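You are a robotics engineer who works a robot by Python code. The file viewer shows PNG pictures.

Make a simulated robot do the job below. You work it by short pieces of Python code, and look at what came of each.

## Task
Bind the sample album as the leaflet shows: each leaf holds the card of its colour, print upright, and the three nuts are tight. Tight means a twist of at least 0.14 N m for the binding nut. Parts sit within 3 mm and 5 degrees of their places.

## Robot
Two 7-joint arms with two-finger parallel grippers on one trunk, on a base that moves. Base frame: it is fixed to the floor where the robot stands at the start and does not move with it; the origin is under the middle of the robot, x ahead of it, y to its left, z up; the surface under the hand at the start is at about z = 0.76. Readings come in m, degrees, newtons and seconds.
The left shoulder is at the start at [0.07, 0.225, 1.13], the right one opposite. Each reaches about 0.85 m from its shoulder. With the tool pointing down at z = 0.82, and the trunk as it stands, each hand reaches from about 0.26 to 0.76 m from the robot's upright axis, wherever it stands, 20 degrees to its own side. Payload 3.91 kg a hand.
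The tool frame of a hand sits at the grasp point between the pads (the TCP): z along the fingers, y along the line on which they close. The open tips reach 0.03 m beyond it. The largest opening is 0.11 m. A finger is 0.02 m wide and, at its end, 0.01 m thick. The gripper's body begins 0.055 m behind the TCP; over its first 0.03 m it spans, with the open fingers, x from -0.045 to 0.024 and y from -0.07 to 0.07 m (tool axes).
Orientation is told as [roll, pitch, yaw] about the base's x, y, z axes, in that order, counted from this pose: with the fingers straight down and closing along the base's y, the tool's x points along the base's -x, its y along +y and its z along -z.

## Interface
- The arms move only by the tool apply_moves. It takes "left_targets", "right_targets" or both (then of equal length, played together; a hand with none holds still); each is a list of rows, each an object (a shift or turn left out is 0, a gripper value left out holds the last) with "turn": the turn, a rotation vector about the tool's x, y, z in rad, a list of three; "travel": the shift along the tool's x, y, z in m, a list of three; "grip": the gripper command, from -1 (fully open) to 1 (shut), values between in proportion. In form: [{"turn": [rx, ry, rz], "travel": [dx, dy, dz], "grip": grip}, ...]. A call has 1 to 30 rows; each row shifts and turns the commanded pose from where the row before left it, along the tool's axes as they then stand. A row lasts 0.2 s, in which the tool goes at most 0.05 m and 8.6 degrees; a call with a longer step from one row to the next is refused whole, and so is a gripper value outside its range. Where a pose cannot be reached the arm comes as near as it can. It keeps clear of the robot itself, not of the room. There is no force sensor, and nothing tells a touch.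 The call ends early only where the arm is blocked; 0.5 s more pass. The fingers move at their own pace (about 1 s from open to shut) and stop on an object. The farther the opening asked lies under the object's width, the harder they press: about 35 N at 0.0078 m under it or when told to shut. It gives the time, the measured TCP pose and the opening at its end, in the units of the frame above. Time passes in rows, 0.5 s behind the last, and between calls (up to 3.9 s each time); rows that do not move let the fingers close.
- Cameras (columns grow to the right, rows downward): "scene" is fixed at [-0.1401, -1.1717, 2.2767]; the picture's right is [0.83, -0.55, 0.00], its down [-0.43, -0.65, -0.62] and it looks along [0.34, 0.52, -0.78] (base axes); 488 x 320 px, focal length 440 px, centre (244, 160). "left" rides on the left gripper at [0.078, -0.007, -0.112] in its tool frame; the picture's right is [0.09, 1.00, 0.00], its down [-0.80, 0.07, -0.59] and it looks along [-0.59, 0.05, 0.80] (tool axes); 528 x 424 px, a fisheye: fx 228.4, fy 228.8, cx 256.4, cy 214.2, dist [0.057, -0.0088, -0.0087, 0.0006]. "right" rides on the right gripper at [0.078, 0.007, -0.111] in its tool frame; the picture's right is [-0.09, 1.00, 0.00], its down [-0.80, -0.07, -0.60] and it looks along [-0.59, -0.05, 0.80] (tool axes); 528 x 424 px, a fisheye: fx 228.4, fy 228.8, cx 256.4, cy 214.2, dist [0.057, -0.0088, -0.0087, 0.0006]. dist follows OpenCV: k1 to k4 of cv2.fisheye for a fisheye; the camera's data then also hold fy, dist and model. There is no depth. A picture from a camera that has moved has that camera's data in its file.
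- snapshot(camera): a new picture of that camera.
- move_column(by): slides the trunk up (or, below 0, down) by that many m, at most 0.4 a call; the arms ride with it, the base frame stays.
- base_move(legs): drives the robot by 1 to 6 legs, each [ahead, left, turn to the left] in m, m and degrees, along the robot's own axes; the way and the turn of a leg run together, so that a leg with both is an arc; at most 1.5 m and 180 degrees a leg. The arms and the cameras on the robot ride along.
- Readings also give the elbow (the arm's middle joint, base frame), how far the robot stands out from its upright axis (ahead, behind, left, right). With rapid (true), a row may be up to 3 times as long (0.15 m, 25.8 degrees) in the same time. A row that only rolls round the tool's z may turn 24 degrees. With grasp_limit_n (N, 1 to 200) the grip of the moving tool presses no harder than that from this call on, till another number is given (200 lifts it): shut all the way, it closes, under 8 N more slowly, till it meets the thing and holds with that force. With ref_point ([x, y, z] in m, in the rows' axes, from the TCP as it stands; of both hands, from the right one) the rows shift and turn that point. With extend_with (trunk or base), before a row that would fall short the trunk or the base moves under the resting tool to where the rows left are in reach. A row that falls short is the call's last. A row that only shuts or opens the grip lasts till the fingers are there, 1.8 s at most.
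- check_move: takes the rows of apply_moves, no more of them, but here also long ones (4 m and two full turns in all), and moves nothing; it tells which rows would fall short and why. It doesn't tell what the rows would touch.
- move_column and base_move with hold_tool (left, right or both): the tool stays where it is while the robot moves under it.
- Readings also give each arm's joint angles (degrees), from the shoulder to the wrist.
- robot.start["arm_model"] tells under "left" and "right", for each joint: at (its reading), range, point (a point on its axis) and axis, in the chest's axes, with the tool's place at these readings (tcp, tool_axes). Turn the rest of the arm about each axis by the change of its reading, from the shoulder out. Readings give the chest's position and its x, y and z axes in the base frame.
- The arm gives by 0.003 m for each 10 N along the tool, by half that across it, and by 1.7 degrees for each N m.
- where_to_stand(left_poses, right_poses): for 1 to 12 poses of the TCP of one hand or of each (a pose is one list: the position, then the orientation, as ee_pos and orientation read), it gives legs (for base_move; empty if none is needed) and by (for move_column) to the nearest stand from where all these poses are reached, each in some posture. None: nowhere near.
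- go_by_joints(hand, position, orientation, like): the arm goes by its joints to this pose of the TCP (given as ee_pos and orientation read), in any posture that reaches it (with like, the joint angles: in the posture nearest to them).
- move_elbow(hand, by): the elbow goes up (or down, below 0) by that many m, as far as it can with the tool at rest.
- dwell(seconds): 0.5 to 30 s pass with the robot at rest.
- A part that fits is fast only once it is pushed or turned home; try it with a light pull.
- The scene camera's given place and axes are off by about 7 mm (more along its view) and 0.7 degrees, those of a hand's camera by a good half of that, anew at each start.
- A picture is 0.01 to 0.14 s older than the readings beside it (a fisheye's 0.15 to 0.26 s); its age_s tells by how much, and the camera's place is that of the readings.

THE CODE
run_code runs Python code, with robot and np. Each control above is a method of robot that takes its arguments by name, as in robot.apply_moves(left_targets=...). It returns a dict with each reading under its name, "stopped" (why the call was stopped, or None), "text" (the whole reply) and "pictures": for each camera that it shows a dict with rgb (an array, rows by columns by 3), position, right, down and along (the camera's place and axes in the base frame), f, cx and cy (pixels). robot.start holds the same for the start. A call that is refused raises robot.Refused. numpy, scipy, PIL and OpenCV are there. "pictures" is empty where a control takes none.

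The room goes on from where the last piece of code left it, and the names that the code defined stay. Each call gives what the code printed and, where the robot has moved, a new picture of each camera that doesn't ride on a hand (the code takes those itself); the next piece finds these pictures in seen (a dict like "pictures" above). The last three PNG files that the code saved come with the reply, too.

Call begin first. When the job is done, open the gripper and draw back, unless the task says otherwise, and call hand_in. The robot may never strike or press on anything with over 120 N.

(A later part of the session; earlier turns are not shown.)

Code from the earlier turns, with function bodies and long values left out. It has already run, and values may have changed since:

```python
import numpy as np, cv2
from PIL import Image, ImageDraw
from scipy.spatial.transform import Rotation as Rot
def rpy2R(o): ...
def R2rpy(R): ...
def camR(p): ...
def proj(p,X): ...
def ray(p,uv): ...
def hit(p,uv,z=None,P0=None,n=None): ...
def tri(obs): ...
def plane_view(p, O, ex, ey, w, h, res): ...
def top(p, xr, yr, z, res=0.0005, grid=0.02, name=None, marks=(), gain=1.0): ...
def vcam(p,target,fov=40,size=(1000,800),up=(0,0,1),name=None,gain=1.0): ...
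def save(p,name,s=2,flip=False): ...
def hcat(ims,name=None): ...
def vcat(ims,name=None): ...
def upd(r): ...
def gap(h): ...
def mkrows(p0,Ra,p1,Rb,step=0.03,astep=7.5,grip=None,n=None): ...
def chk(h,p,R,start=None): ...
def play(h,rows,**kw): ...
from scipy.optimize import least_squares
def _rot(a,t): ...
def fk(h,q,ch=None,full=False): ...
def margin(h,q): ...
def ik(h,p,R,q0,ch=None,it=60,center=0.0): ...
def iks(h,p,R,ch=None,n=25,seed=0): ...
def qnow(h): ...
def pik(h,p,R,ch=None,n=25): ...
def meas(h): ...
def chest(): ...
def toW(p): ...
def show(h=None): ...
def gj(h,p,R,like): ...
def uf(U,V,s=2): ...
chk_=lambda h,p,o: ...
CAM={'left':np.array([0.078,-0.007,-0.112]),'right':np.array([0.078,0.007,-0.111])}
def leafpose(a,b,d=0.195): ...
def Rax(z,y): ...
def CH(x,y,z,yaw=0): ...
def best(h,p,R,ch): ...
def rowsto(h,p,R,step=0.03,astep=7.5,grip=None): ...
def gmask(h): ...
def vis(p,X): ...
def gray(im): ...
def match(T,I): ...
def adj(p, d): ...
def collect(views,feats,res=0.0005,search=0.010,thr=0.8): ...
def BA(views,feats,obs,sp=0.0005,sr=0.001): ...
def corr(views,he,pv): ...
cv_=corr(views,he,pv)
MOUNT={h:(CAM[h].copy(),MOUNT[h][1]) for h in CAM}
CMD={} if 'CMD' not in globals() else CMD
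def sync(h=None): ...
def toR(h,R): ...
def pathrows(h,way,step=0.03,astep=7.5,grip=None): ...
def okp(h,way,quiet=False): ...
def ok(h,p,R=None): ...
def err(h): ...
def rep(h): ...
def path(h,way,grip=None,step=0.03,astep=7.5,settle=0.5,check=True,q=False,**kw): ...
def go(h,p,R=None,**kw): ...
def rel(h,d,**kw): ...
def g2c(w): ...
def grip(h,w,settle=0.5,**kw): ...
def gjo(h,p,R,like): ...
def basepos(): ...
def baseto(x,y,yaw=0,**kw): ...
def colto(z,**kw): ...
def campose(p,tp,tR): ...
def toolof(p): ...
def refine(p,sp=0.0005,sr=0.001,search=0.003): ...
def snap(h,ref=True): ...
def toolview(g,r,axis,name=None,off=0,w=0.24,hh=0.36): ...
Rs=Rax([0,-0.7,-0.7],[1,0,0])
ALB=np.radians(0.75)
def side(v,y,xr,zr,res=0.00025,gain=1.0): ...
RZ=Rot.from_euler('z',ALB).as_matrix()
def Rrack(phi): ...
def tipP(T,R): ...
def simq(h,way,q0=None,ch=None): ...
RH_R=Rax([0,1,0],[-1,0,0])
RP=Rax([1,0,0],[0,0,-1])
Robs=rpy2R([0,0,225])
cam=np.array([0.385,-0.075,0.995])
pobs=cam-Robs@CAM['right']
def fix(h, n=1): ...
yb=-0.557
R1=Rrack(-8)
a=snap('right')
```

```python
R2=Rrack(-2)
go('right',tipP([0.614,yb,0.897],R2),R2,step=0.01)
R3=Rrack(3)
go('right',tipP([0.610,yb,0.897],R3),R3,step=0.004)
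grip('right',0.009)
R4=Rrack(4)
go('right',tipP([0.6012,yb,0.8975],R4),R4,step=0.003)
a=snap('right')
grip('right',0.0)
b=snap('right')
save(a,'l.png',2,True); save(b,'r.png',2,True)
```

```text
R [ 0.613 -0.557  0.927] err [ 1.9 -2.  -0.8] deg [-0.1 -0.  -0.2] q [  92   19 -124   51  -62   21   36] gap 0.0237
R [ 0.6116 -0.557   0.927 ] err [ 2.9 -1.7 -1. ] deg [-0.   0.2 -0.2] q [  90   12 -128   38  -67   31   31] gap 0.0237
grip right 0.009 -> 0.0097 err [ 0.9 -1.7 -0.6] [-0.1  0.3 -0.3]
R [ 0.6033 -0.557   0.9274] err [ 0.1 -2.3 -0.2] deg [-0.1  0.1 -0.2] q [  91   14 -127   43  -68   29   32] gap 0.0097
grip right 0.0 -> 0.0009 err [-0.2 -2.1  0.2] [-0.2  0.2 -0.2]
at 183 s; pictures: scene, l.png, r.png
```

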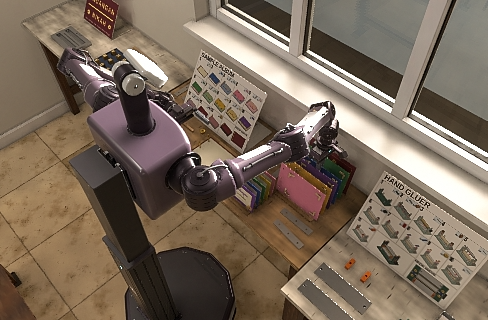

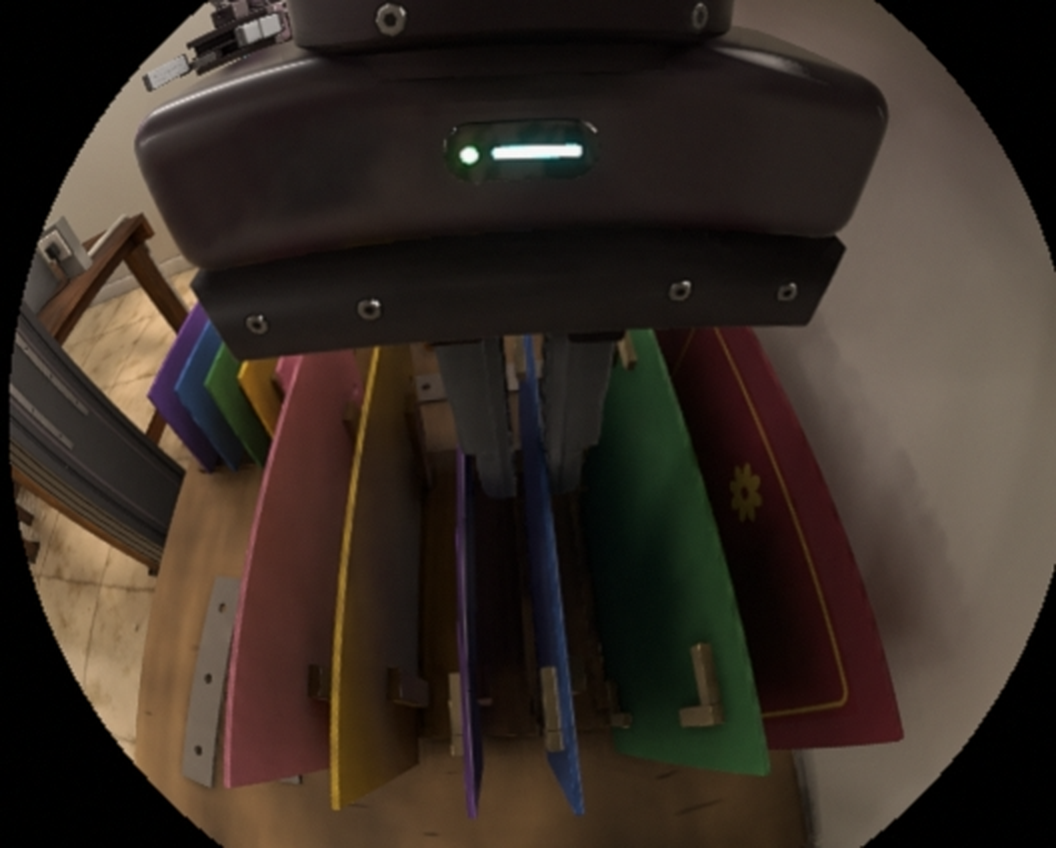

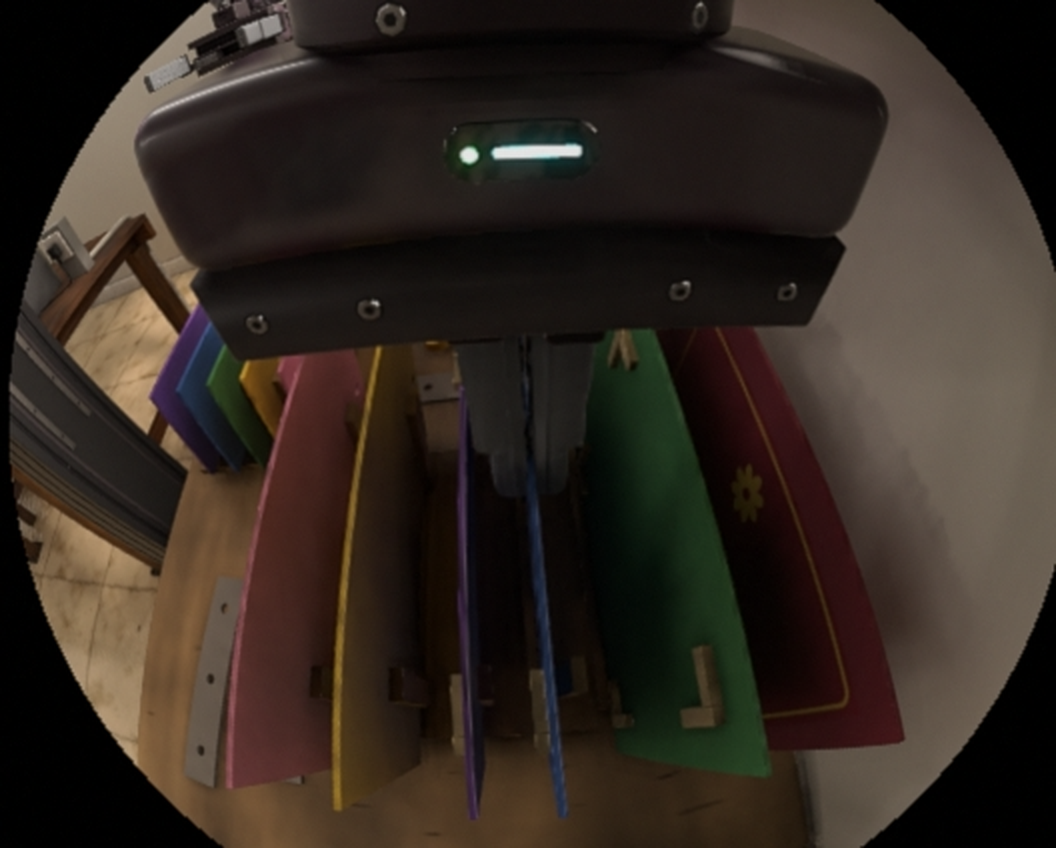

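```python
R5=Rrack(0.5)
go('right',tipP([0.5985,yb,0.925],R5),R5,step=0.006)
a=snap('right')
R6=Rrack(0)
go('right',tipP([0.598,yb,1.075],R6),R6,step=0.02)
b=snap('right')
save(a,'l.png',2,True); save(b,'r.png',2,True)
```

```text
R [ 0.5988 -0.557   0.955 ] err [ 0.5 -1.4 -0.4] deg [-0.3  0.4  0. ] q [  96   20 -123   54  -68   22   35] gap 0.0009
R [ 0.598 -0.557  1.105] err [ 1.1 -3.4 -1.5] deg [-0.4 -0.   0. ] q [ 114   21 -126   61  -78   32   35] gap 0.0009
at 188 s; pictures: scene, l.png, r.png
```

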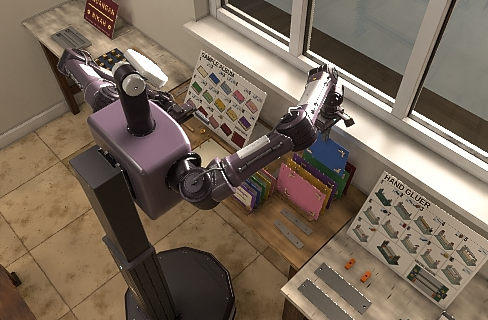

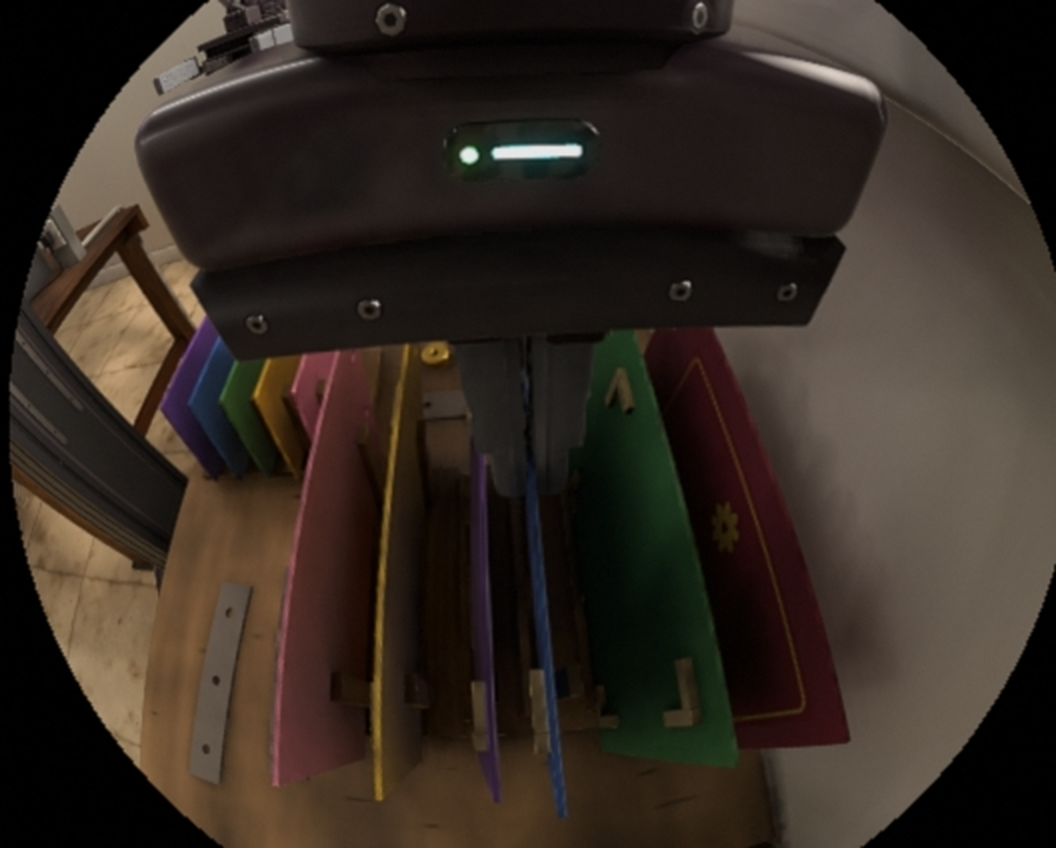

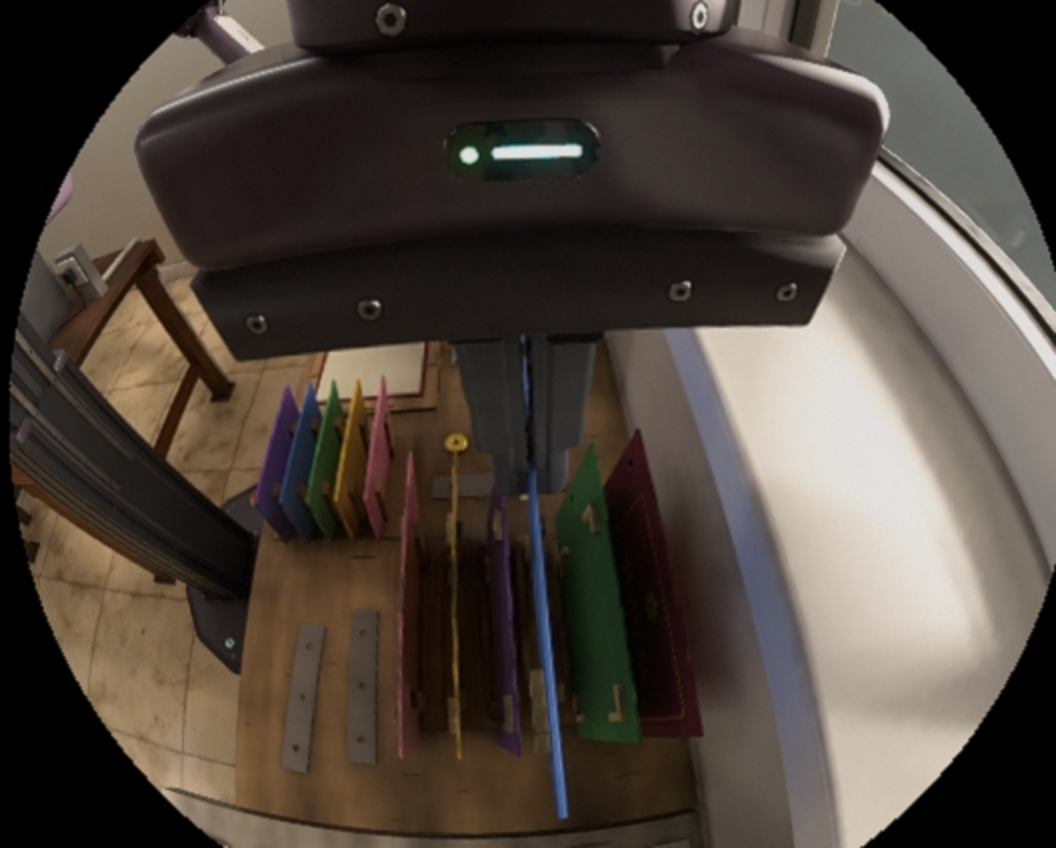

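```python
HR=np.array([0.32,-0.42,1.08]); RH_L=Rax([0,-1,0],[1,0,0])
path('right',[([0.44,-0.54,1.12],Rrack(0)),([0.40,-0.48,1.11],Rax([0,0.7,-0.7],[-1,0,0])),(HR,RH_R)])
go('left',[0.32,-0.20,1.037],RH_L,grip=g2c(0.03))
a=snap('left'); b=snap('right')
print(a['tool'][0],b['tool'][0])
save(a,'l.png',2,True); save(b,'r.png',2,True)
```

```text
R [ 0.32 -0.42  1.08] err [ 1.6 -2.  -1.4] deg [-0.3  0.1 -0.5] q [  84   78 -126  124   10   45   55] gap 0.0009
L [ 0.32  -0.2    1.037] err [-1.2 -0.  -0.2] deg [ 0.1  0.2 -0.1] q [ 54  81 -99 118   2  53  47] gap 0.0303
[ 0.3188 -0.2005  1.0376] [ 0.3213 -0.4215  1.0794]
at 195 s; pictures: scene, l.png, r.png
```

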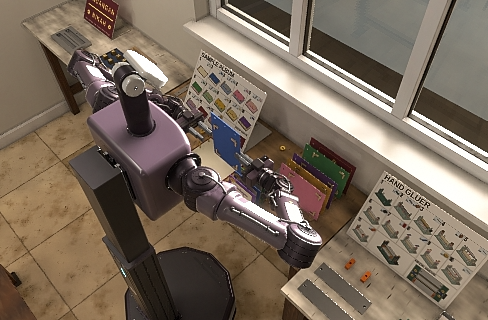

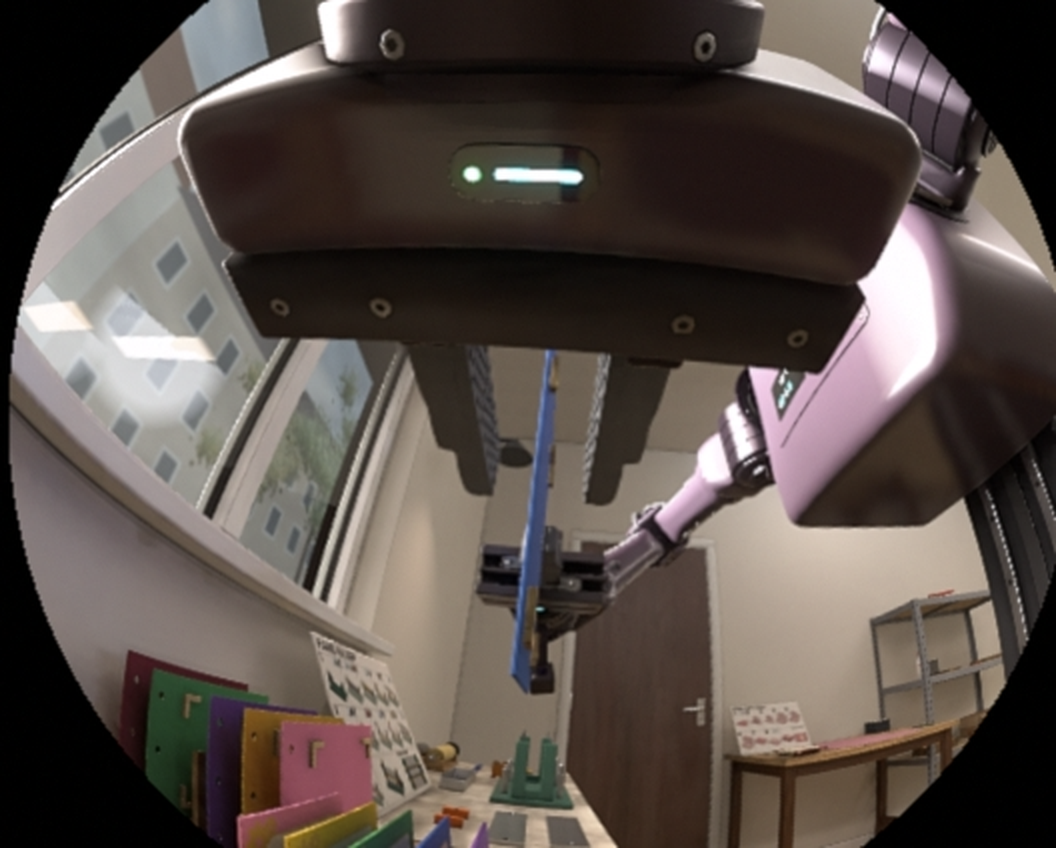

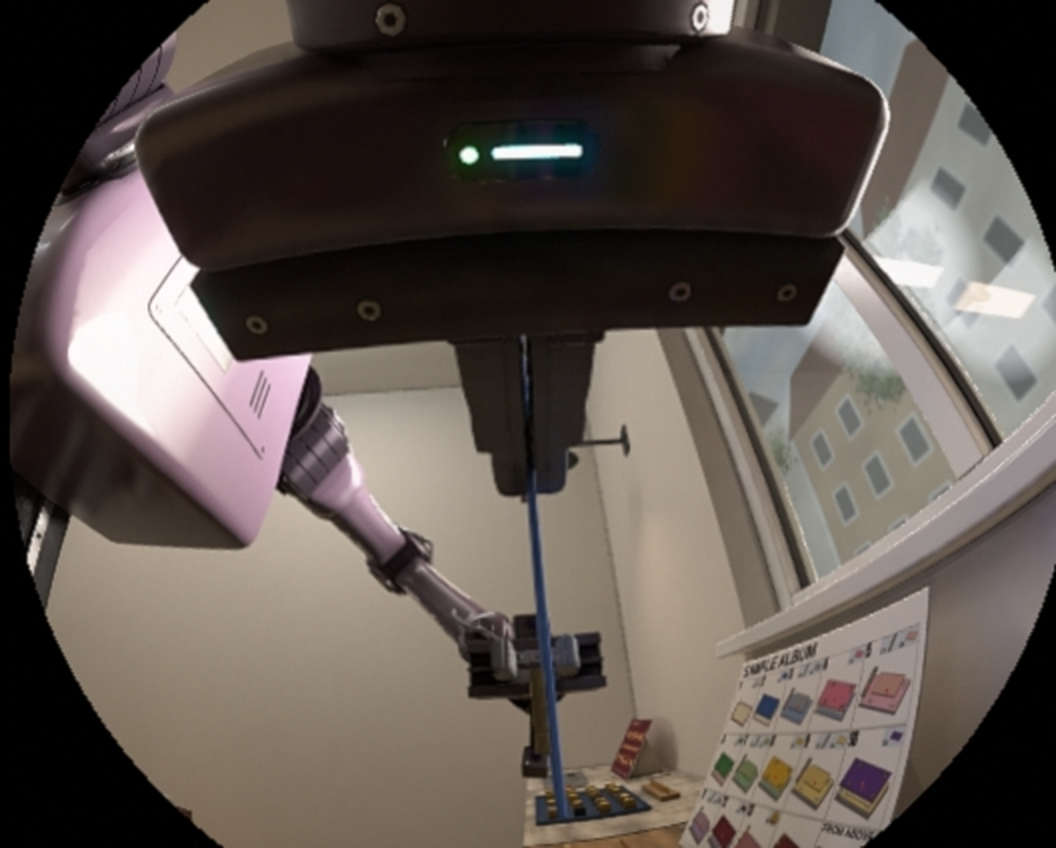

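```python
def edgeview(v,y,xc,zc,w=0.06,hh=0.24,res=0.00025):
    im=plane_view(v,[xc,y,zc],[-1,0,0],[0,0,-1],w,hh,res); I=Image.fromarray(im); D=ImageDraw.Draw(I)
    for x in np.arange(np.ceil((xc-w/2)/0.01)*0.01,xc+w/2,0.01):
        u=(xc-x)/res+I.width/2; D.text((u-10,0),'%.2f'%x,fill=(0,255,255))
        for z in np.arange(np.ceil((zc-hh/2)/0.01)*0.01,zc+hh/2,0.01):
            ww=(zc-z)/res+I.height/2; D.line([(u,ww-2),(u,ww+2)],fill=(0,255,255)); D.text((0,ww-5),'%.2f'%z,fill=(0,255,255))
    return I
hcat([edgeview(a,-0.262,0.32,1.06),edgeview(a,-0.412,0.32,1.06),edgeview(b,-0.262,0.32,1.06),edgeview(b,-0.412,0.32,1.06)],'l.png');
```

```text
at 195 s; pictures: l.png
```

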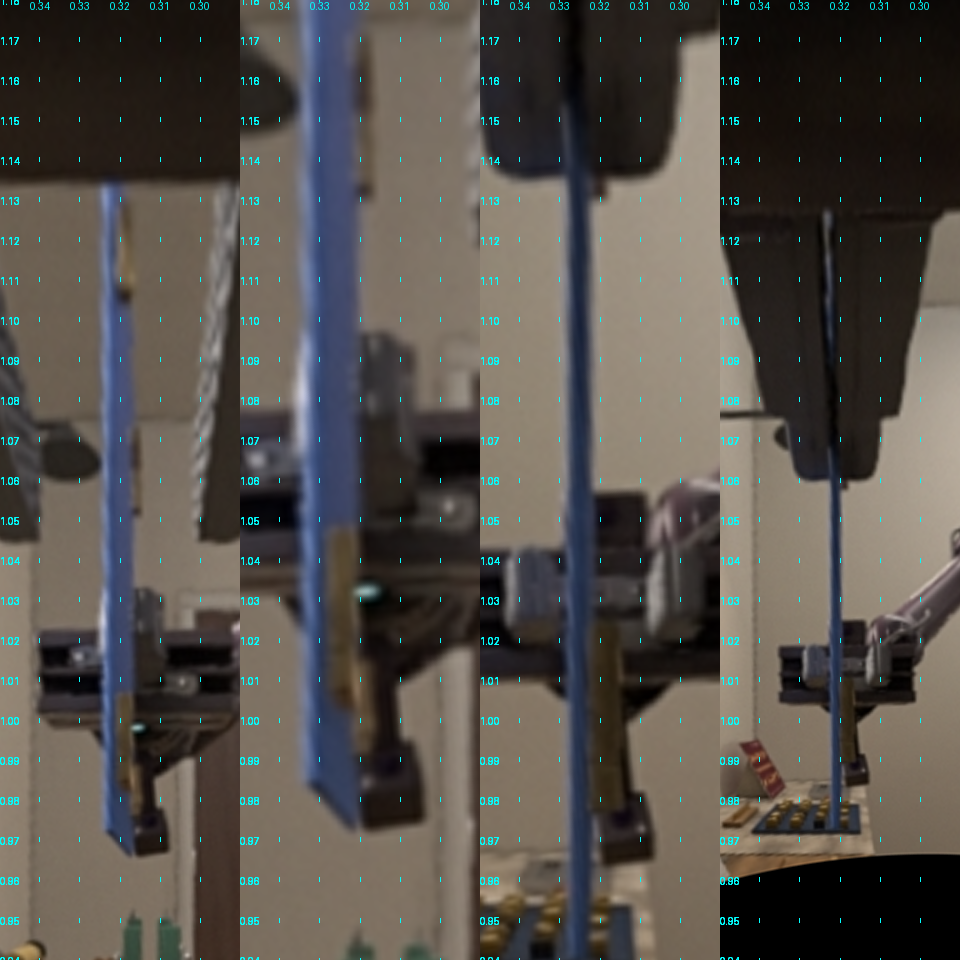

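```python
RL=Rot.from_euler('z',-0.5,degrees=True).as_matrix()@RH_L
go('left',[0.3235,-0.253,1.037],RL,step=0.015)
a=snap('left')
grip('left',0.0); rep('right')
b=snap('left')
print(gap('left'))
hcat([edgeview(a,-0.262,0.32,1.06),edgeview(b,-0.262,0.32,1.06)],'l.png')
assert gap('left')>0.0003
grip('right',0.025)
rel('right',[0,-0.07,0])
c=snap('left'); save(c,'r.png',2,True)
```

```text
L [ 0.3235 -0.253   1.037 ] err [-0.9  0.  -0.1] deg [ 0.   0.1 -0.2] q [ 53  73 -98 118   3  45  48] gap 0.0303
grip left 0.0 -> 0.0011 err [-1.  -0.2  0. ] [-0.   0.2  0.1]
R [ 0.32 -0.42  1.08] err [ 2.2 -2.2 -1.9] deg [-0.3  0.1 -0.3] q [  84   78 -126  124   10   46   55] gap 0.0009
0.0011
grip right 0.025 -> 0.025 err [ 2.  -2.3 -1.7] [ 0.  -0.1 -0.4]
R [ 0.32 -0.49  1.08] err [ 2.2 -0.4  0.2] deg [ 0.1 -0.1 -0.3] q [  85   89 -124  121    2   58   52] gap 0.025
at 202 s; pictures: scene, l.png, r.png
```

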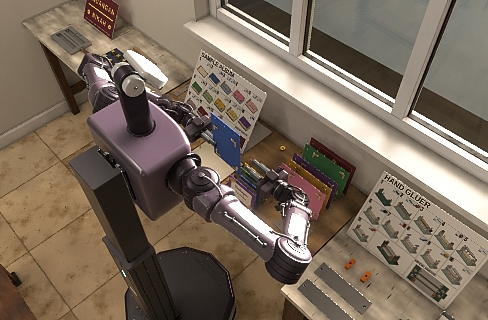

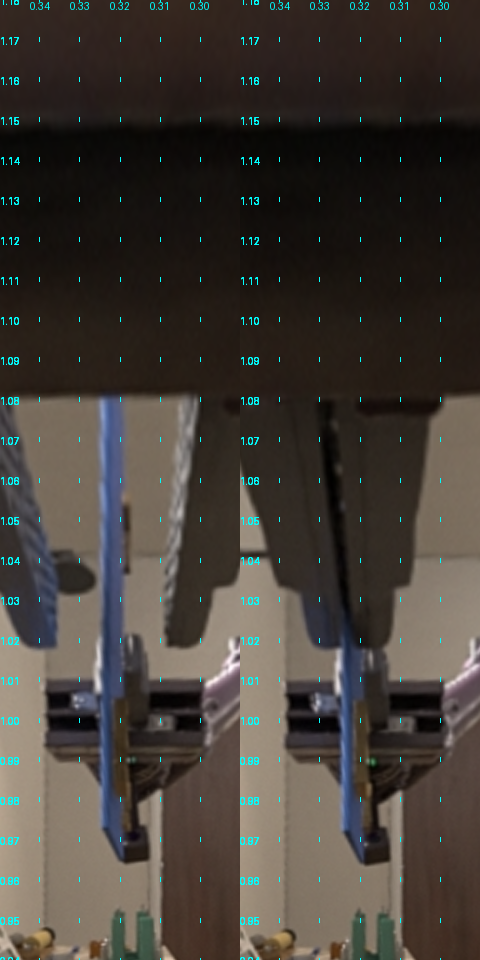

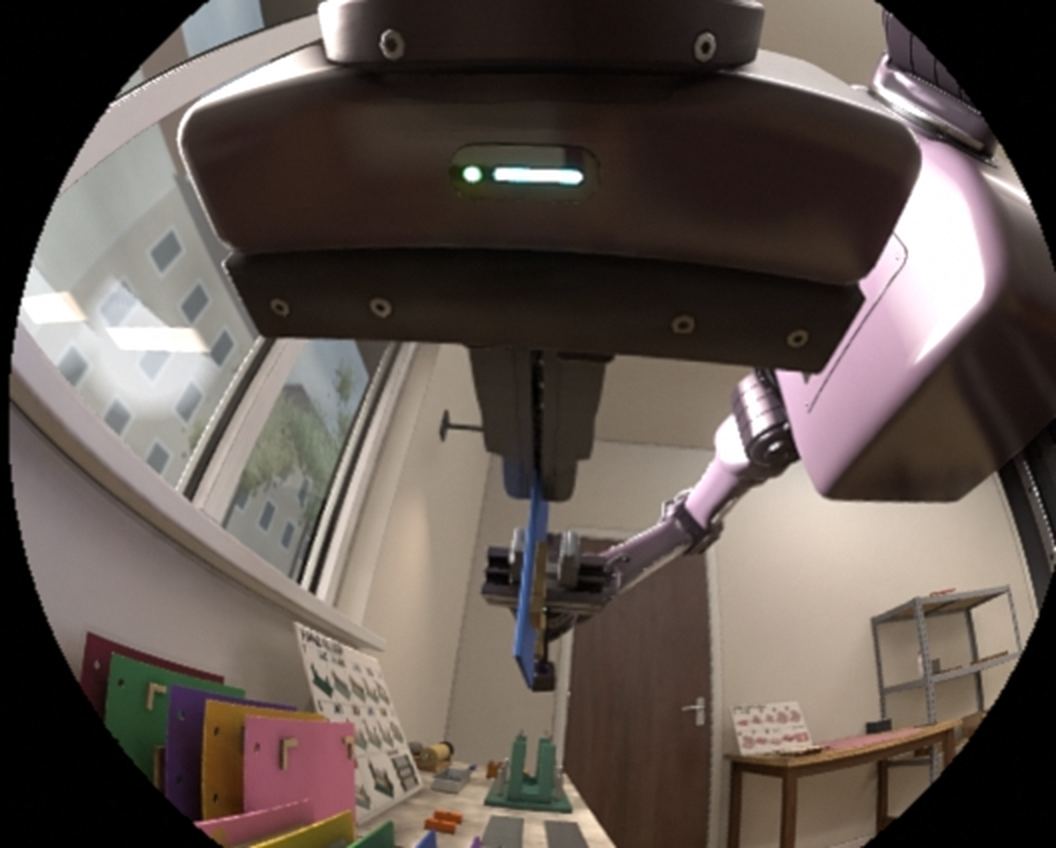

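```python
path('right',[([0.38,-0.53,1.06],Rax([0,0.6,-0.8],[-1,0,0])),([0.42,-0.56,1.04],rpy2R([0,0,150]))])
baseto(-0.07,-0.21)
colto(1.24,hold_tool='both'); rep('left'); rep('right')
RP0=RZ@RP
path('left',[([0.27,-0.17,0.98],Rax([1,-1,0],[0.5,0.5,-0.7])),([0.28,-0.203,0.91],RP0),([0.305,-0.203,0.85],RP0)])
```

```text
R [ 0.42 -0.56  1.04] err [ 0.9 -0.7 -1.2] deg [ 0.   0.  -0.4] q [ 116   50 -120  113  -75   11    0] gap 0.025
base [-0.0764 -0.2134  0.1   ] chest [-0.0694 -0.2139  1.2945]
chest [-0.0697 -0.2138  1.2447]
L [ 0.2682 -0.1349  1.0368] err [0. 0. 0.] deg [0. 0. 0.] q [ 59  79 -97 126   1  44  53] gap 0.0011
R [ 0.368  -0.4432  1.0402] err [0. 0. 0.] deg [0. 0. 0.] q [ 121   51 -117  114  -81   17    0] gap 0.025
L [ 0.305 -0.203  0.85 ] err [ 0.   0.3 -2.2] deg [0.1 0.  0. ] q [-14   9 -64  92  66  13  98] gap 0.0011
at 217 s; pictures: scene
```

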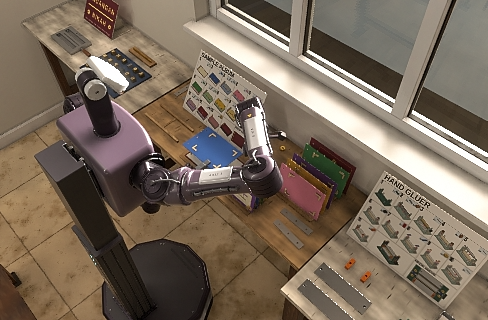

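```python
def camgo(h,c,o,**kw):
    R=toR(h,o); return go(h,np.array(c)-R@MOUNT[h][0],R,**kw)
go('right',[0.36,-0.25,0.98],[0,0,170],grip=-1)
ob=[]
for c,o in [([0.41,-0.17,1.025],[0,0,180]),([0.39,-0.07,1.02],[0,0,215])]:
    camgo('right',c,o); ob.append(snap('right')); print(ob[-1]['nref'],ob[-1].get('dref'),ob[-1].get('eref'))
a=snap('left'); print(a['tool'][0],a['nref'],a.get('dref'))
top(ob[0],(0.30,0.49),(-0.29,-0.03),0.848,0.0002,0.01,'l.png',gain=1.3)
top(ob[1],(0.30,0.49),(-0.29,-0.03),0.848,0.0002,0.01,'r.png',gain=1.3)
save(a,'s.png',2,True)
```

```text
R [ 0.36 -0.25  0.98] err [ 0.3 -0.2 -1.6] deg [ 0.   0.2 -0.1] q [ 113   17 -116  105  -66   16    7] gap 0.1099
R [ 0.3315 -0.1633  0.9135] err [-1.8 -0.3 -1.5] deg [-0.2  0.1 -0.1] q [ 105    0 -118   96  -61   12    6] gap 0.1099
5 [ 0.4203 -0.195  -0.0301] 0.12093042589271125
R [ 0.3219 -0.1095  0.9085] err [-1.3  0.4 -0.5] deg [-0.2  0.1  0.1] q [ 108  -12 -121   88  -55   18  -23] gap 0.1099
0 None None
[ 0.3049 -0.202   0.8496] 11 [ 0.0045 -0.3    -0.0877]
at 223 s; pictures: scene, l.png, r.png, s.png
```

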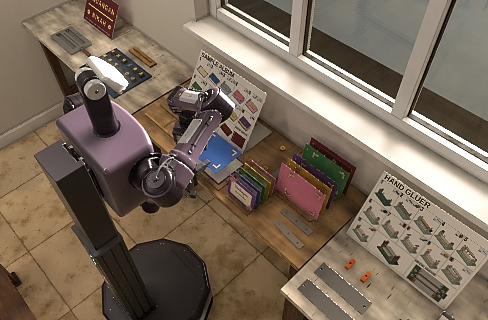

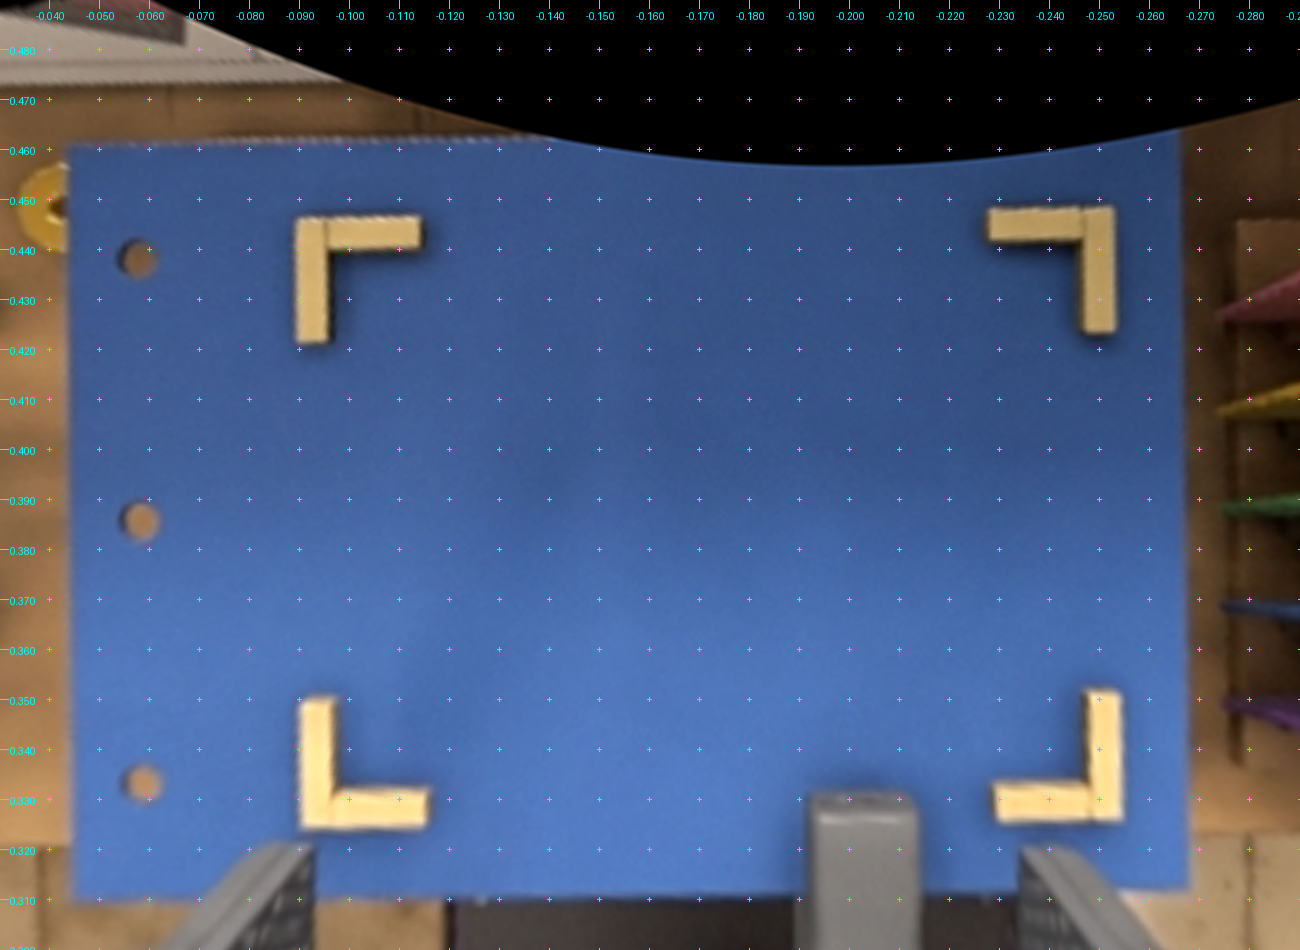

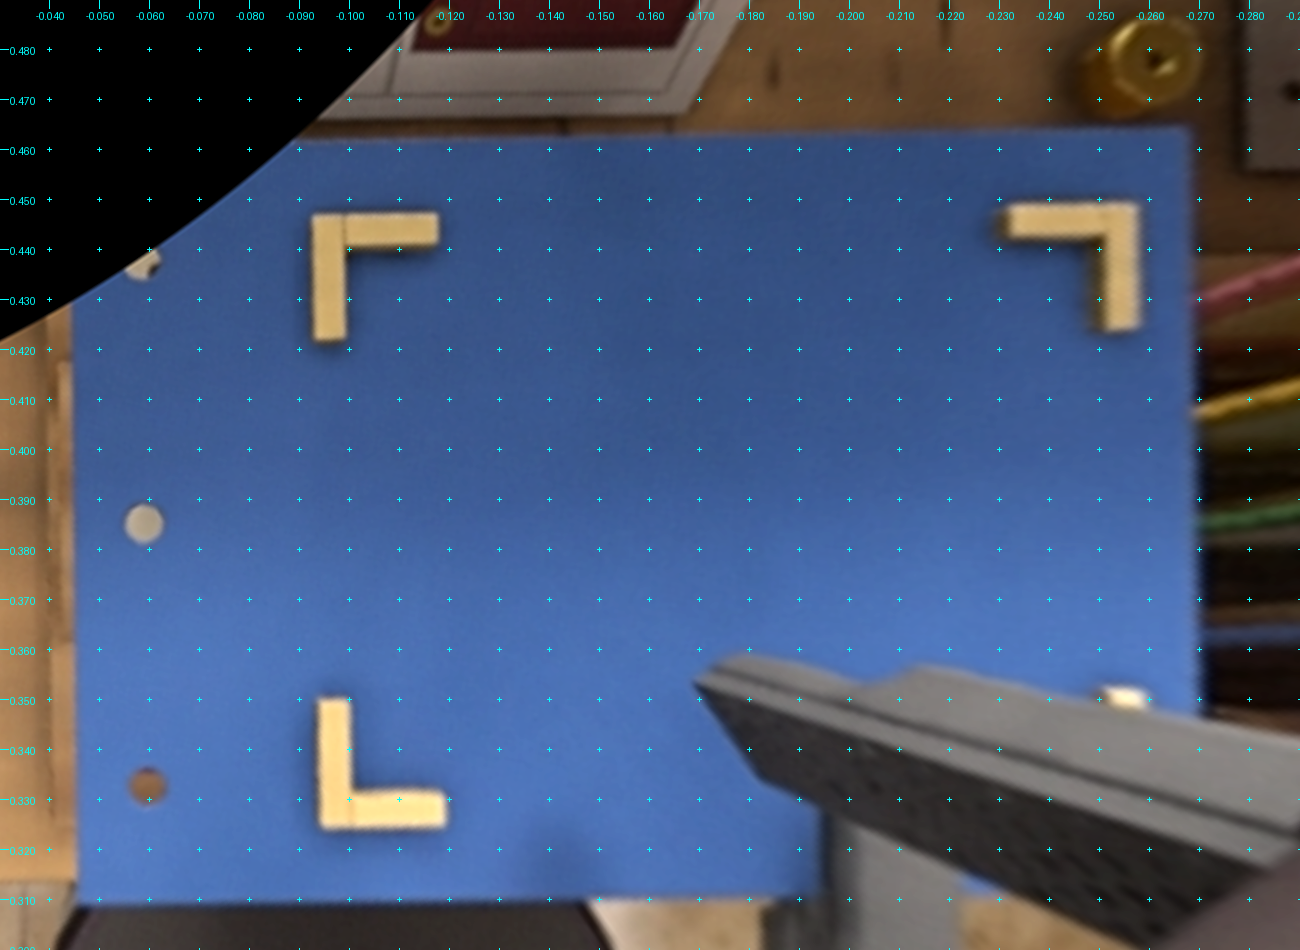

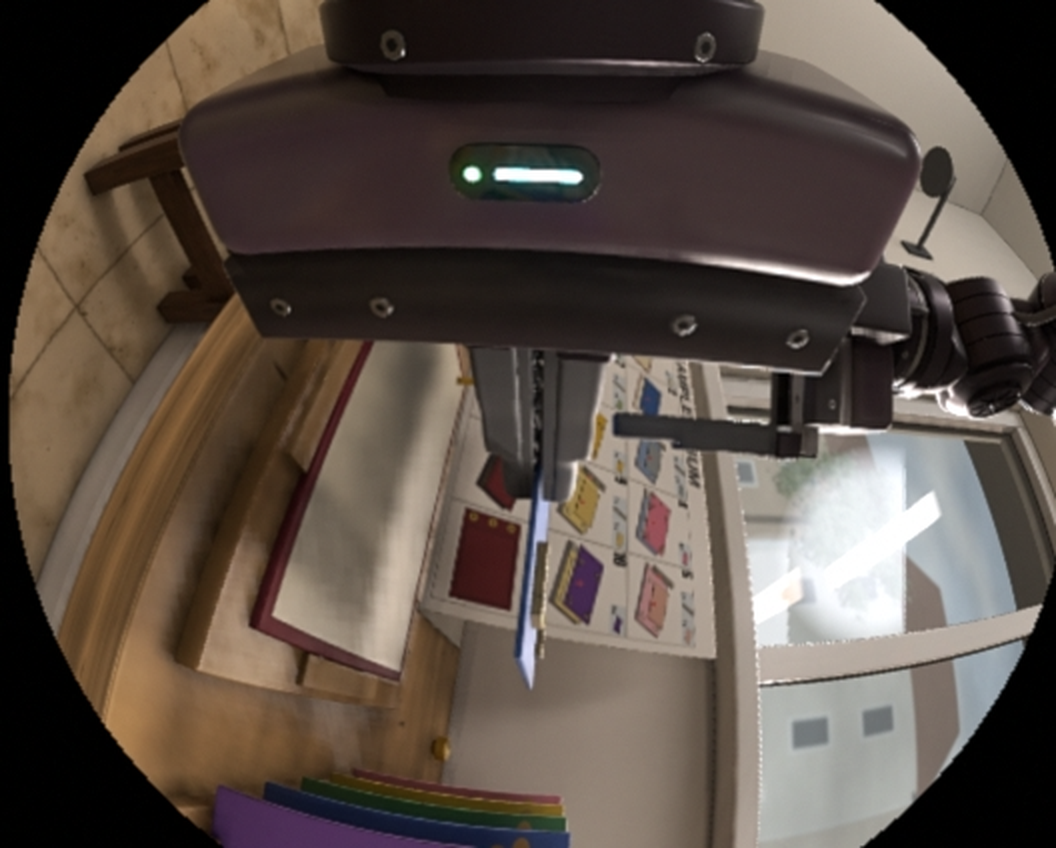

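```python
from scipy.ndimage import map_coordinates, gaussian_filter1d
def sample(p,X):
    uv=proj(p,X); return np.stack([map_coordinates(p['rgb'][...,c].astype(float),[uv[...,1],uv[...,0]],order=3,mode='nearest') for c in range(3)],-1)
POST=[]
for P in [[0.444,-0.0616],[0.392,-0.0623],[0.340,-0.063]]:
    P=np.array(P)
    for it in range(2):
        A=[];B=[]
        for v in cv_:
            d=np.r_[P,0]-v['position']; d[2]=0; hd=np.linalg.norm(d); d/=hd; n=np.array([-d[1],d[0],0])
            if hd<0.05: continue
            s=np.arange(-0.007,0.00701,0.0002); zs=np.arange(0.781,0.803,0.002)
            X=np.r_[P,0]+s[None,:,None]*n+zs[:,None,None]*np.array([0,0,1])
            if not vis(v,X.reshape(-1,3)).all(): continue
            I=sample(v,X)[...,2]; o=[]
            for row in I:
                l,r=row[:6].mean(),row[-6:].mean()
                if min(l,r)<100 or abs(l-r)>20: continue
                w=np.clip(np.linspace(l,r,len(s))-row-15,0,None); w=np.minimum(w,0.6*w.max()); o.append((w*s).sum()/w.sum())
            if len(o)>=3: A.append(n[:2]); B.append(np.median(o))
        A=np.array(A);B=np.array(B); dx=np.linalg.lstsq(A,B,rcond=None)[0]; P=P+dx
    print(P,len(B),np.round((B-A@dx)*1000,2)); POST.append(P)
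POST=np.array(POST); d=POST[0]-POST[2]; print(np.linalg.norm(d),np.degrees(np.arctan2(d[1],d[0])))
```

```text
[ 0.444  -0.0617] 10 [ 0.03  0.26 -0.01 -0.07 -0.1   0.02  0.   -0.15  0.05 -0.01]
[ 0.3919 -0.0622] 13 [ 0.16  0.19 -0.01  0.02 -0.08 -0.07  0.05 -0.06  0.09  0.09  0.05  0.17  0.08]
[ 0.3398 -0.0628] 17 [ 0.11  0.14 -0.01  0.17 -0.07  0.15 -0.03 -0.06  0.12 -0.01  0.33 -0.03  0.17  0.   -0.02 -0.08 -0.13]
0.10420196242337786 0.6207218187183466
at 223 s; pictures: none, as the robot has not moved
```

```python
ALB=np.radians(0.62); RZ=Rot.from_euler('z',ALB).as_matrix(); PM=np.array([0.3919,-0.0622])
open('/workdir/fit.py','w').write('''
from scipy.ndimage import map_coordinates, gaussian_filter1d
def sample(p,X):
    uv=proj(p,X); return np.stack([map_coordinates(p['rgb'][...,c].astype(float),[uv[...,1],uv[...,0]],order=3,mode='nearest') for c in range(3)],-1)
# a model is a list of (u,v,ztop,zbot,nu,nv,group)
def seg(a,b,n,zt,zb,g,sp=0.004):
    a=np.array(a,float);b=np.array(b,float); k=max(2,int(np.linalg.norm(b-a)/sp)+1)
    return [(*(a+(b-a)*t),zt,zb,n[0],n[1],g) for t in np.linspace(0,1,k)]
def rect(u0,u1,v0,v1,zt,zb,g,m=0.004,sp=0.004):
    return seg((u0+m,v1),(u1-m,v1),(0,1),zt,zb,g+'L',sp)+seg((u0+m,v0),(u1-m,v0),(0,-1),zt,zb,g+'R',sp)+seg((u1,v0+m),(u1,v1-m),(1,0),zt,zb,g+'F',sp)+seg((u0,v0+m),(u0,v1-m),(-1,0),zt,zb,g+'N',sp)
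def circ(c,r,zt,zb,g,sign=-1,k=20):
    return [(c[0]+r*np.cos(t),c[1]+r*np.sin(t),zt,zb,sign*np.cos(t),sign*np.sin(t),g) for t in np.arange(k)*2*np.pi/k]
def holes(r,t): return sum([circ((u,0),r,0,-t,'H%d'%i) for i,u in enumerate([0.052,0,-0.052])],[])
def toolmask(v,X):
    # points hidden by this camera's own gripper, for any opening
    if v.get('gap',0.11)>0.1: return vis(v,X)
    uv=np.round(proj(v,X)).astype(int); o=(uv[:,0]>=3)&(uv[:,0]<525)&(uv[:,1]>=3)&(uv[:,1]<421)&(np.hypot(uv[:,0]-256.4,uv[:,1]-214.2)<250)
    return o&~hidden(v,X,v['tool'],v['gap'])
def hidden(v,X,tool,g,m=0.0015):
    p,R=tool; c=R.T@(v['position']-p); P=(X-p)@R; out=np.zeros(len(X),bool)
    boxes=[([-0.046,-0.058,-0.11],[0.026,0.058,-0.054])]
    for s in(-1,1):
        for z0,z1,t in[(0,0.030,0.0105),(-0.056,0,0.0155)]:
            y=sorted([s*g/2,s*(g/2+t)]); boxes.append(([-0.0105-m,y[0]-m,z0-m],[0.0105+m,y[1]+m,z1+m]))
    d=P-c; d=np.where(np.abs(d)<1e-9,1e-9,d)
    for lo,hi in boxes:
        t0=(np.array(lo)-c)/d; t1=(np.array(hi)-c)/d; a=np.minimum(t0,t1).max(1); b=np.maximum(t0,t1).min(1)
        out|=(a<b)&(b>0)&(a<1)
    return out
def edges(v,M,pose,W=0.003,others=(),sil=True,minc=12):
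    p,R=pose; A=np.array([m[:6] for m in M]); N=np.c_[A[:,4:6],np.zeros(len(A))]
    c=R.T@(v['position']-p); facing=((c[:2]-A[:,:2])*A[:,4:6]).sum(1)>0
    up=c[2]>0
    z=np.where(facing==up,A[:,3],A[:,2]) if sil else A[:,2]
    P=np.c_[A[:,:2],z]; X=p+P@R.T; Nw=N@R.T
    good=toolmask(v,X+Nw*W*0.6)&toolmask(v,X-Nw*W*0.6)
    for t,g in others: good&=~hidden(v,X,t,g,0.003)
    s=np.arange(-W,W+1e-9,0.0001); out=[]
    if not good.any(): return out
    I=sample(v,X[good][:,None,:]+s[None,:,None]*Nw[good][:,None,:])
    for i,row in zip(np.where(good)[0],I):
        g=np.linalg.norm(gaussian_filter1d(row,4,axis=0,order=1,mode='nearest'),axis=1); k=int(np.argmax(g*np.exp(-0.5*(s/(W*1.2))**2)))
        if k<5 or k>len(s)-6: continue
        lo=max(k-9,0); hi=min(k+10,len(s)); w=np.clip(g[lo:hi]-0.5*g[lo:hi].max(),0,None)
        con=np.linalg.norm(row[min(k+12,len(s)-1)]-row[max(k-12,0)])
        if con<minc: continue
        e=(w*s[lo:hi]).sum()/w.sum(); out.append((i,P[i],N[i],ray(v,proj(v,X[i]+Nw[i]*e)),v['position'],M[i][6]))
    return out
def eres(E,pose):
    p,R=pose; P=np.array([e[1] for e in E]); N=np.array([e[2] for e in E]); d=np.array([e[3] for e in E])@R; c=(np.array([e[4] for e in E])-p)@R
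    t=(P[:,2]-c[:,2])/d[:,2]; return (((c+d*t[:,None])-P)*N).sum(1)
def padj(pose,x): return pose[0]+pose[1]@x[:3],pose[1]@Rot.from_rotvec(x[3:6]).as_matrix()
def fit(vs,M,pose,sp=(0.005,0.005,0.001),sr=(0.01,0.01,0.05),Ws=(0.004,0.0025,0.002),others=(),sil=True,verbose=True,grow=True,minc=12):
    w=np.r_[sp,sr]; x=np.zeros(8)
    for W in Ws:
        cur=padj(pose,x[:6]*w); E=sum([edges(v,M,cur,W,others,sil,minc) for v in vs],[])
        hole=np.array([e[5][0]=='H' for e in E])
        def res(x): return eres(E,padj(pose,x[:6]*w))-(np.where(hole,x[6],x[7])*0.0002 if grow else 0)
        def fun(x):
            r=res(x)/0.0002; return np.r_[0.5*np.sign(r)*np.sqrt(2*np.log1p(r*r/2)),x]
        x=least_squares(fun,x).x
    cur=padj(pose,x[:6]*w); r=eres(E,cur)*1000
    if verbose:
        gs=sorted(set(e[5] for e in E)); G=np.array([e[5] for e in E])
        print('fit',np.round(cur[0],4),'rot',np.round(np.degrees(Rot.from_matrix(cur[1]).as_rotvec()),2),' '.join('%s:%.2f(%d,%.2f)'%(g,np.median(r[G==g]),(G==g).sum(),1.48*np.median(np.abs(r[G==g]-np.median(r[G==g])))) for g in gs))
    return cur
def overlay(v,M,pose,ur,vr,res=0.0002,gain=1.3,marks=()):
    p,R=pose; O=p+R@np.array([(ur[0]+ur[1])/2,(vr[0]+vr[1])/2,0])
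    im=plane_view(v,O,-R[:,1],-R[:,0],vr[1]-vr[0],ur[1]-ur[0],res); I=Image.fromarray(np.clip(im*float(gain),0,255).astype(np.uint8)); D=ImageDraw.Draw(I)
    def px(X):
        Y=(hit(v,proj(v,X),P0=p,n=R[:,2])-p)@R; return (vr[1]-Y[1])/res,(ur[1]-Y[0])/res
    for m in M:
        a,b=px(p+R@np.array([m[0],m[1],m[2]])); D.rectangle([a-0.5,b-0.5,a+0.5,b+0.5],fill=(255,0,0))
    for X in marks:
        a,b=px(np.array(X)); D.line([(a-5,b),(a+5,b)],fill=(0,255,0)); D.line([(a,b-5),(a,b+5)],fill=(0,255,0))
    return I
''')
exec(open('/workdir/fit.py').read())
LEAF=rect(-0.075,0.075,-0.206,0.014,0,-0.002,'E')+holes(0.004,0.002)
p0=(np.array([0.386,-0.0595,0.8503]),RZ)
oth=[(a['tool'],a['gap'])]
f0=fit([ob[0]],LEAF,p0,others=oth); f1=fit([ob[1]],LEAF,p0,others=oth); f=fit(ob,LEAF,p0,others=oth,sp=(0.005,0.005,0.003),sr=(0.02,0.02,0.05))
overlay(ob[0],LEAF,f0,(-0.085,0.085),(-0.22,0.025)).save('l.png')
```

```text
fit [ 0.3861 -0.0594  0.8505] rot [-0.15  0.16  0.67] EF:0.19(20,0.30) EL:-0.15(36,0.10) EN:-0.12(25,0.16) ER:-0.10(36,0.07) H0:0.18(20,0.25) H1:0.24(20,0.13) H2:0.35(20,0.17)
fit [ 0.3855 -0.0589  0.851 ] rot [-0.22  0.14  0.77] EF:0.02(42,0.09) EL:-0.09(28,0.12) EN:-0.03(35,0.07) ER:-0.01(27,0.12) H0:0.86(5,0.79) H1:0.31(20,0.20) H2:0.25(20,0.09)
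fit [ 0.3858 -0.059   0.8499] rot [-0.44  0.19  0.69] EF:0.24(62,0.17) EL:0.05(64,0.19) EN:0.43(61,0.32) ER:0.11(63,0.13) H0:0.25(25,0.13) H1:0.24(40,0.18) H2:0.33(40,0.36)
at 223 s; pictures: l.png
```

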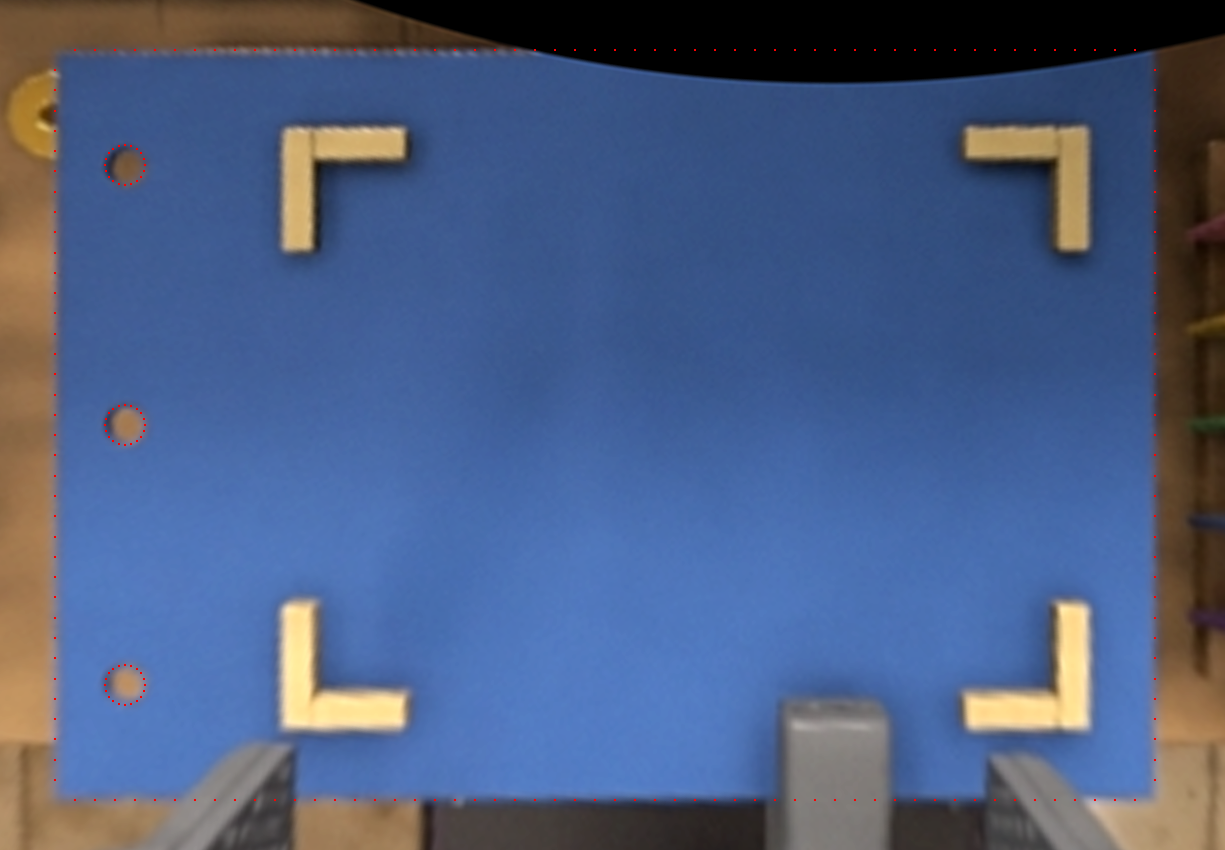

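```python
LEAF=rect(-0.075,0.075,-0.206,0.014,0,-0.002,'E')+holes(0.00375,0.002)
def moveheld(h,cur,tgt,**kw):
    # move the hand so that the held part goes from pose cur to pose tgt
    dR=tgt[1]@cur[1].T; p,R=CMD[h]; return go(h,tgt[0]+dR@(p-cur[0]),dR@R,**kw)
def Rtilt(deg): return RZ@Rot.from_euler('x',-deg,degrees=True).as_matrix()
tg=(np.r_[PM,0.830],Rtilt(5.5))
moveheld('left',f,tg,step=0.01,astep=2)
ob=[]
for c,o in [([0.40,-0.155,1.02],[0,0,135]),([0.40,-0.12,1.02],[0,0,165])]:
    camgo('right',c,o); ob.append(snap('right')); print(ob[-1]['nref'],ob[-1].get('dref'),ob[-1].get('eref'))
oth=[(CMD['left'],0.001)]
f0=fit([ob[0]],LEAF,tg,others=oth); f1=fit([ob[1]],LEAF,tg,others=oth); f=fit(ob,LEAF,tg,others=oth)
tips=[np.r_[p,0.822] for p in POST]
overlay(ob[0],LEAF,f0,(-0.085,0.085),(-0.22,0.025),marks=tips).save('l.png')
overlay(ob[1],LEAF,f1,(-0.085,0.085),(-0.22,0.025),marks=tips).save('r.png')
```

```text
L [ 0.3109 -0.2056  0.8425] err [-1.7  2.4 -0.9] deg [-0.3  0.1  0.2] q [-14   8 -62  90  65  14 104] gap 0.0011
R [ 0.3492 -0.0948  0.9085] err [-0.7  0.1 -0.1] deg [-0.1  0.1  0.1] q [  95  -11 -110   76  -70   10   43] gap 0.1099
29 [ 0.2427 -0.2899  0.127 ] 0.07426582817811346
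R [ 0.3259 -0.0932  0.9085] err [-1.7 -1.2 -0.7] deg [-0.1  0.1  0. ] q [ 101  -12 -114   83  -65   13   20] gap 0.1099
9 [0.4049 0.1794 0.2881] 0.194251671630034
fit [ 0.3908 -0.0621  0.8309] rot [-5.65 -0.18  0.84] EF:-0.14(29,0.12) EL:-0.18(36,0.18) EN:-0.14(46,0.12) ER:-0.12(6,0.09) H0:0.08(20,0.11) H1:0.16(20,0.17) H2:-0.02(20,0.24)
fit [ 0.391  -0.0621  0.8307] rot [-5.6   0.01  0.79] EF:-0.03(10,0.04) EL:-0.13(36,0.05) EN:-0.12(45,0.07) ER:-0.05(17,0.17) H0:0.05(20,0.13) H1:0.05(20,0.16) H2:0.09(20,0.18)
fit [ 0.3909 -0.0621  0.831 ] rot [-5.57 -0.14  0.79] EF:-0.11(39,0.08) EL:-0.20(72,0.10) EN:-0.15(91,0.11) ER:-0.15(23,0.19) H0:0.05(40,0.18) H1:0.10(40,0.16) H2:0.04(40,0.22)
at 229 s; pictures: scene, l.png, r.png
```

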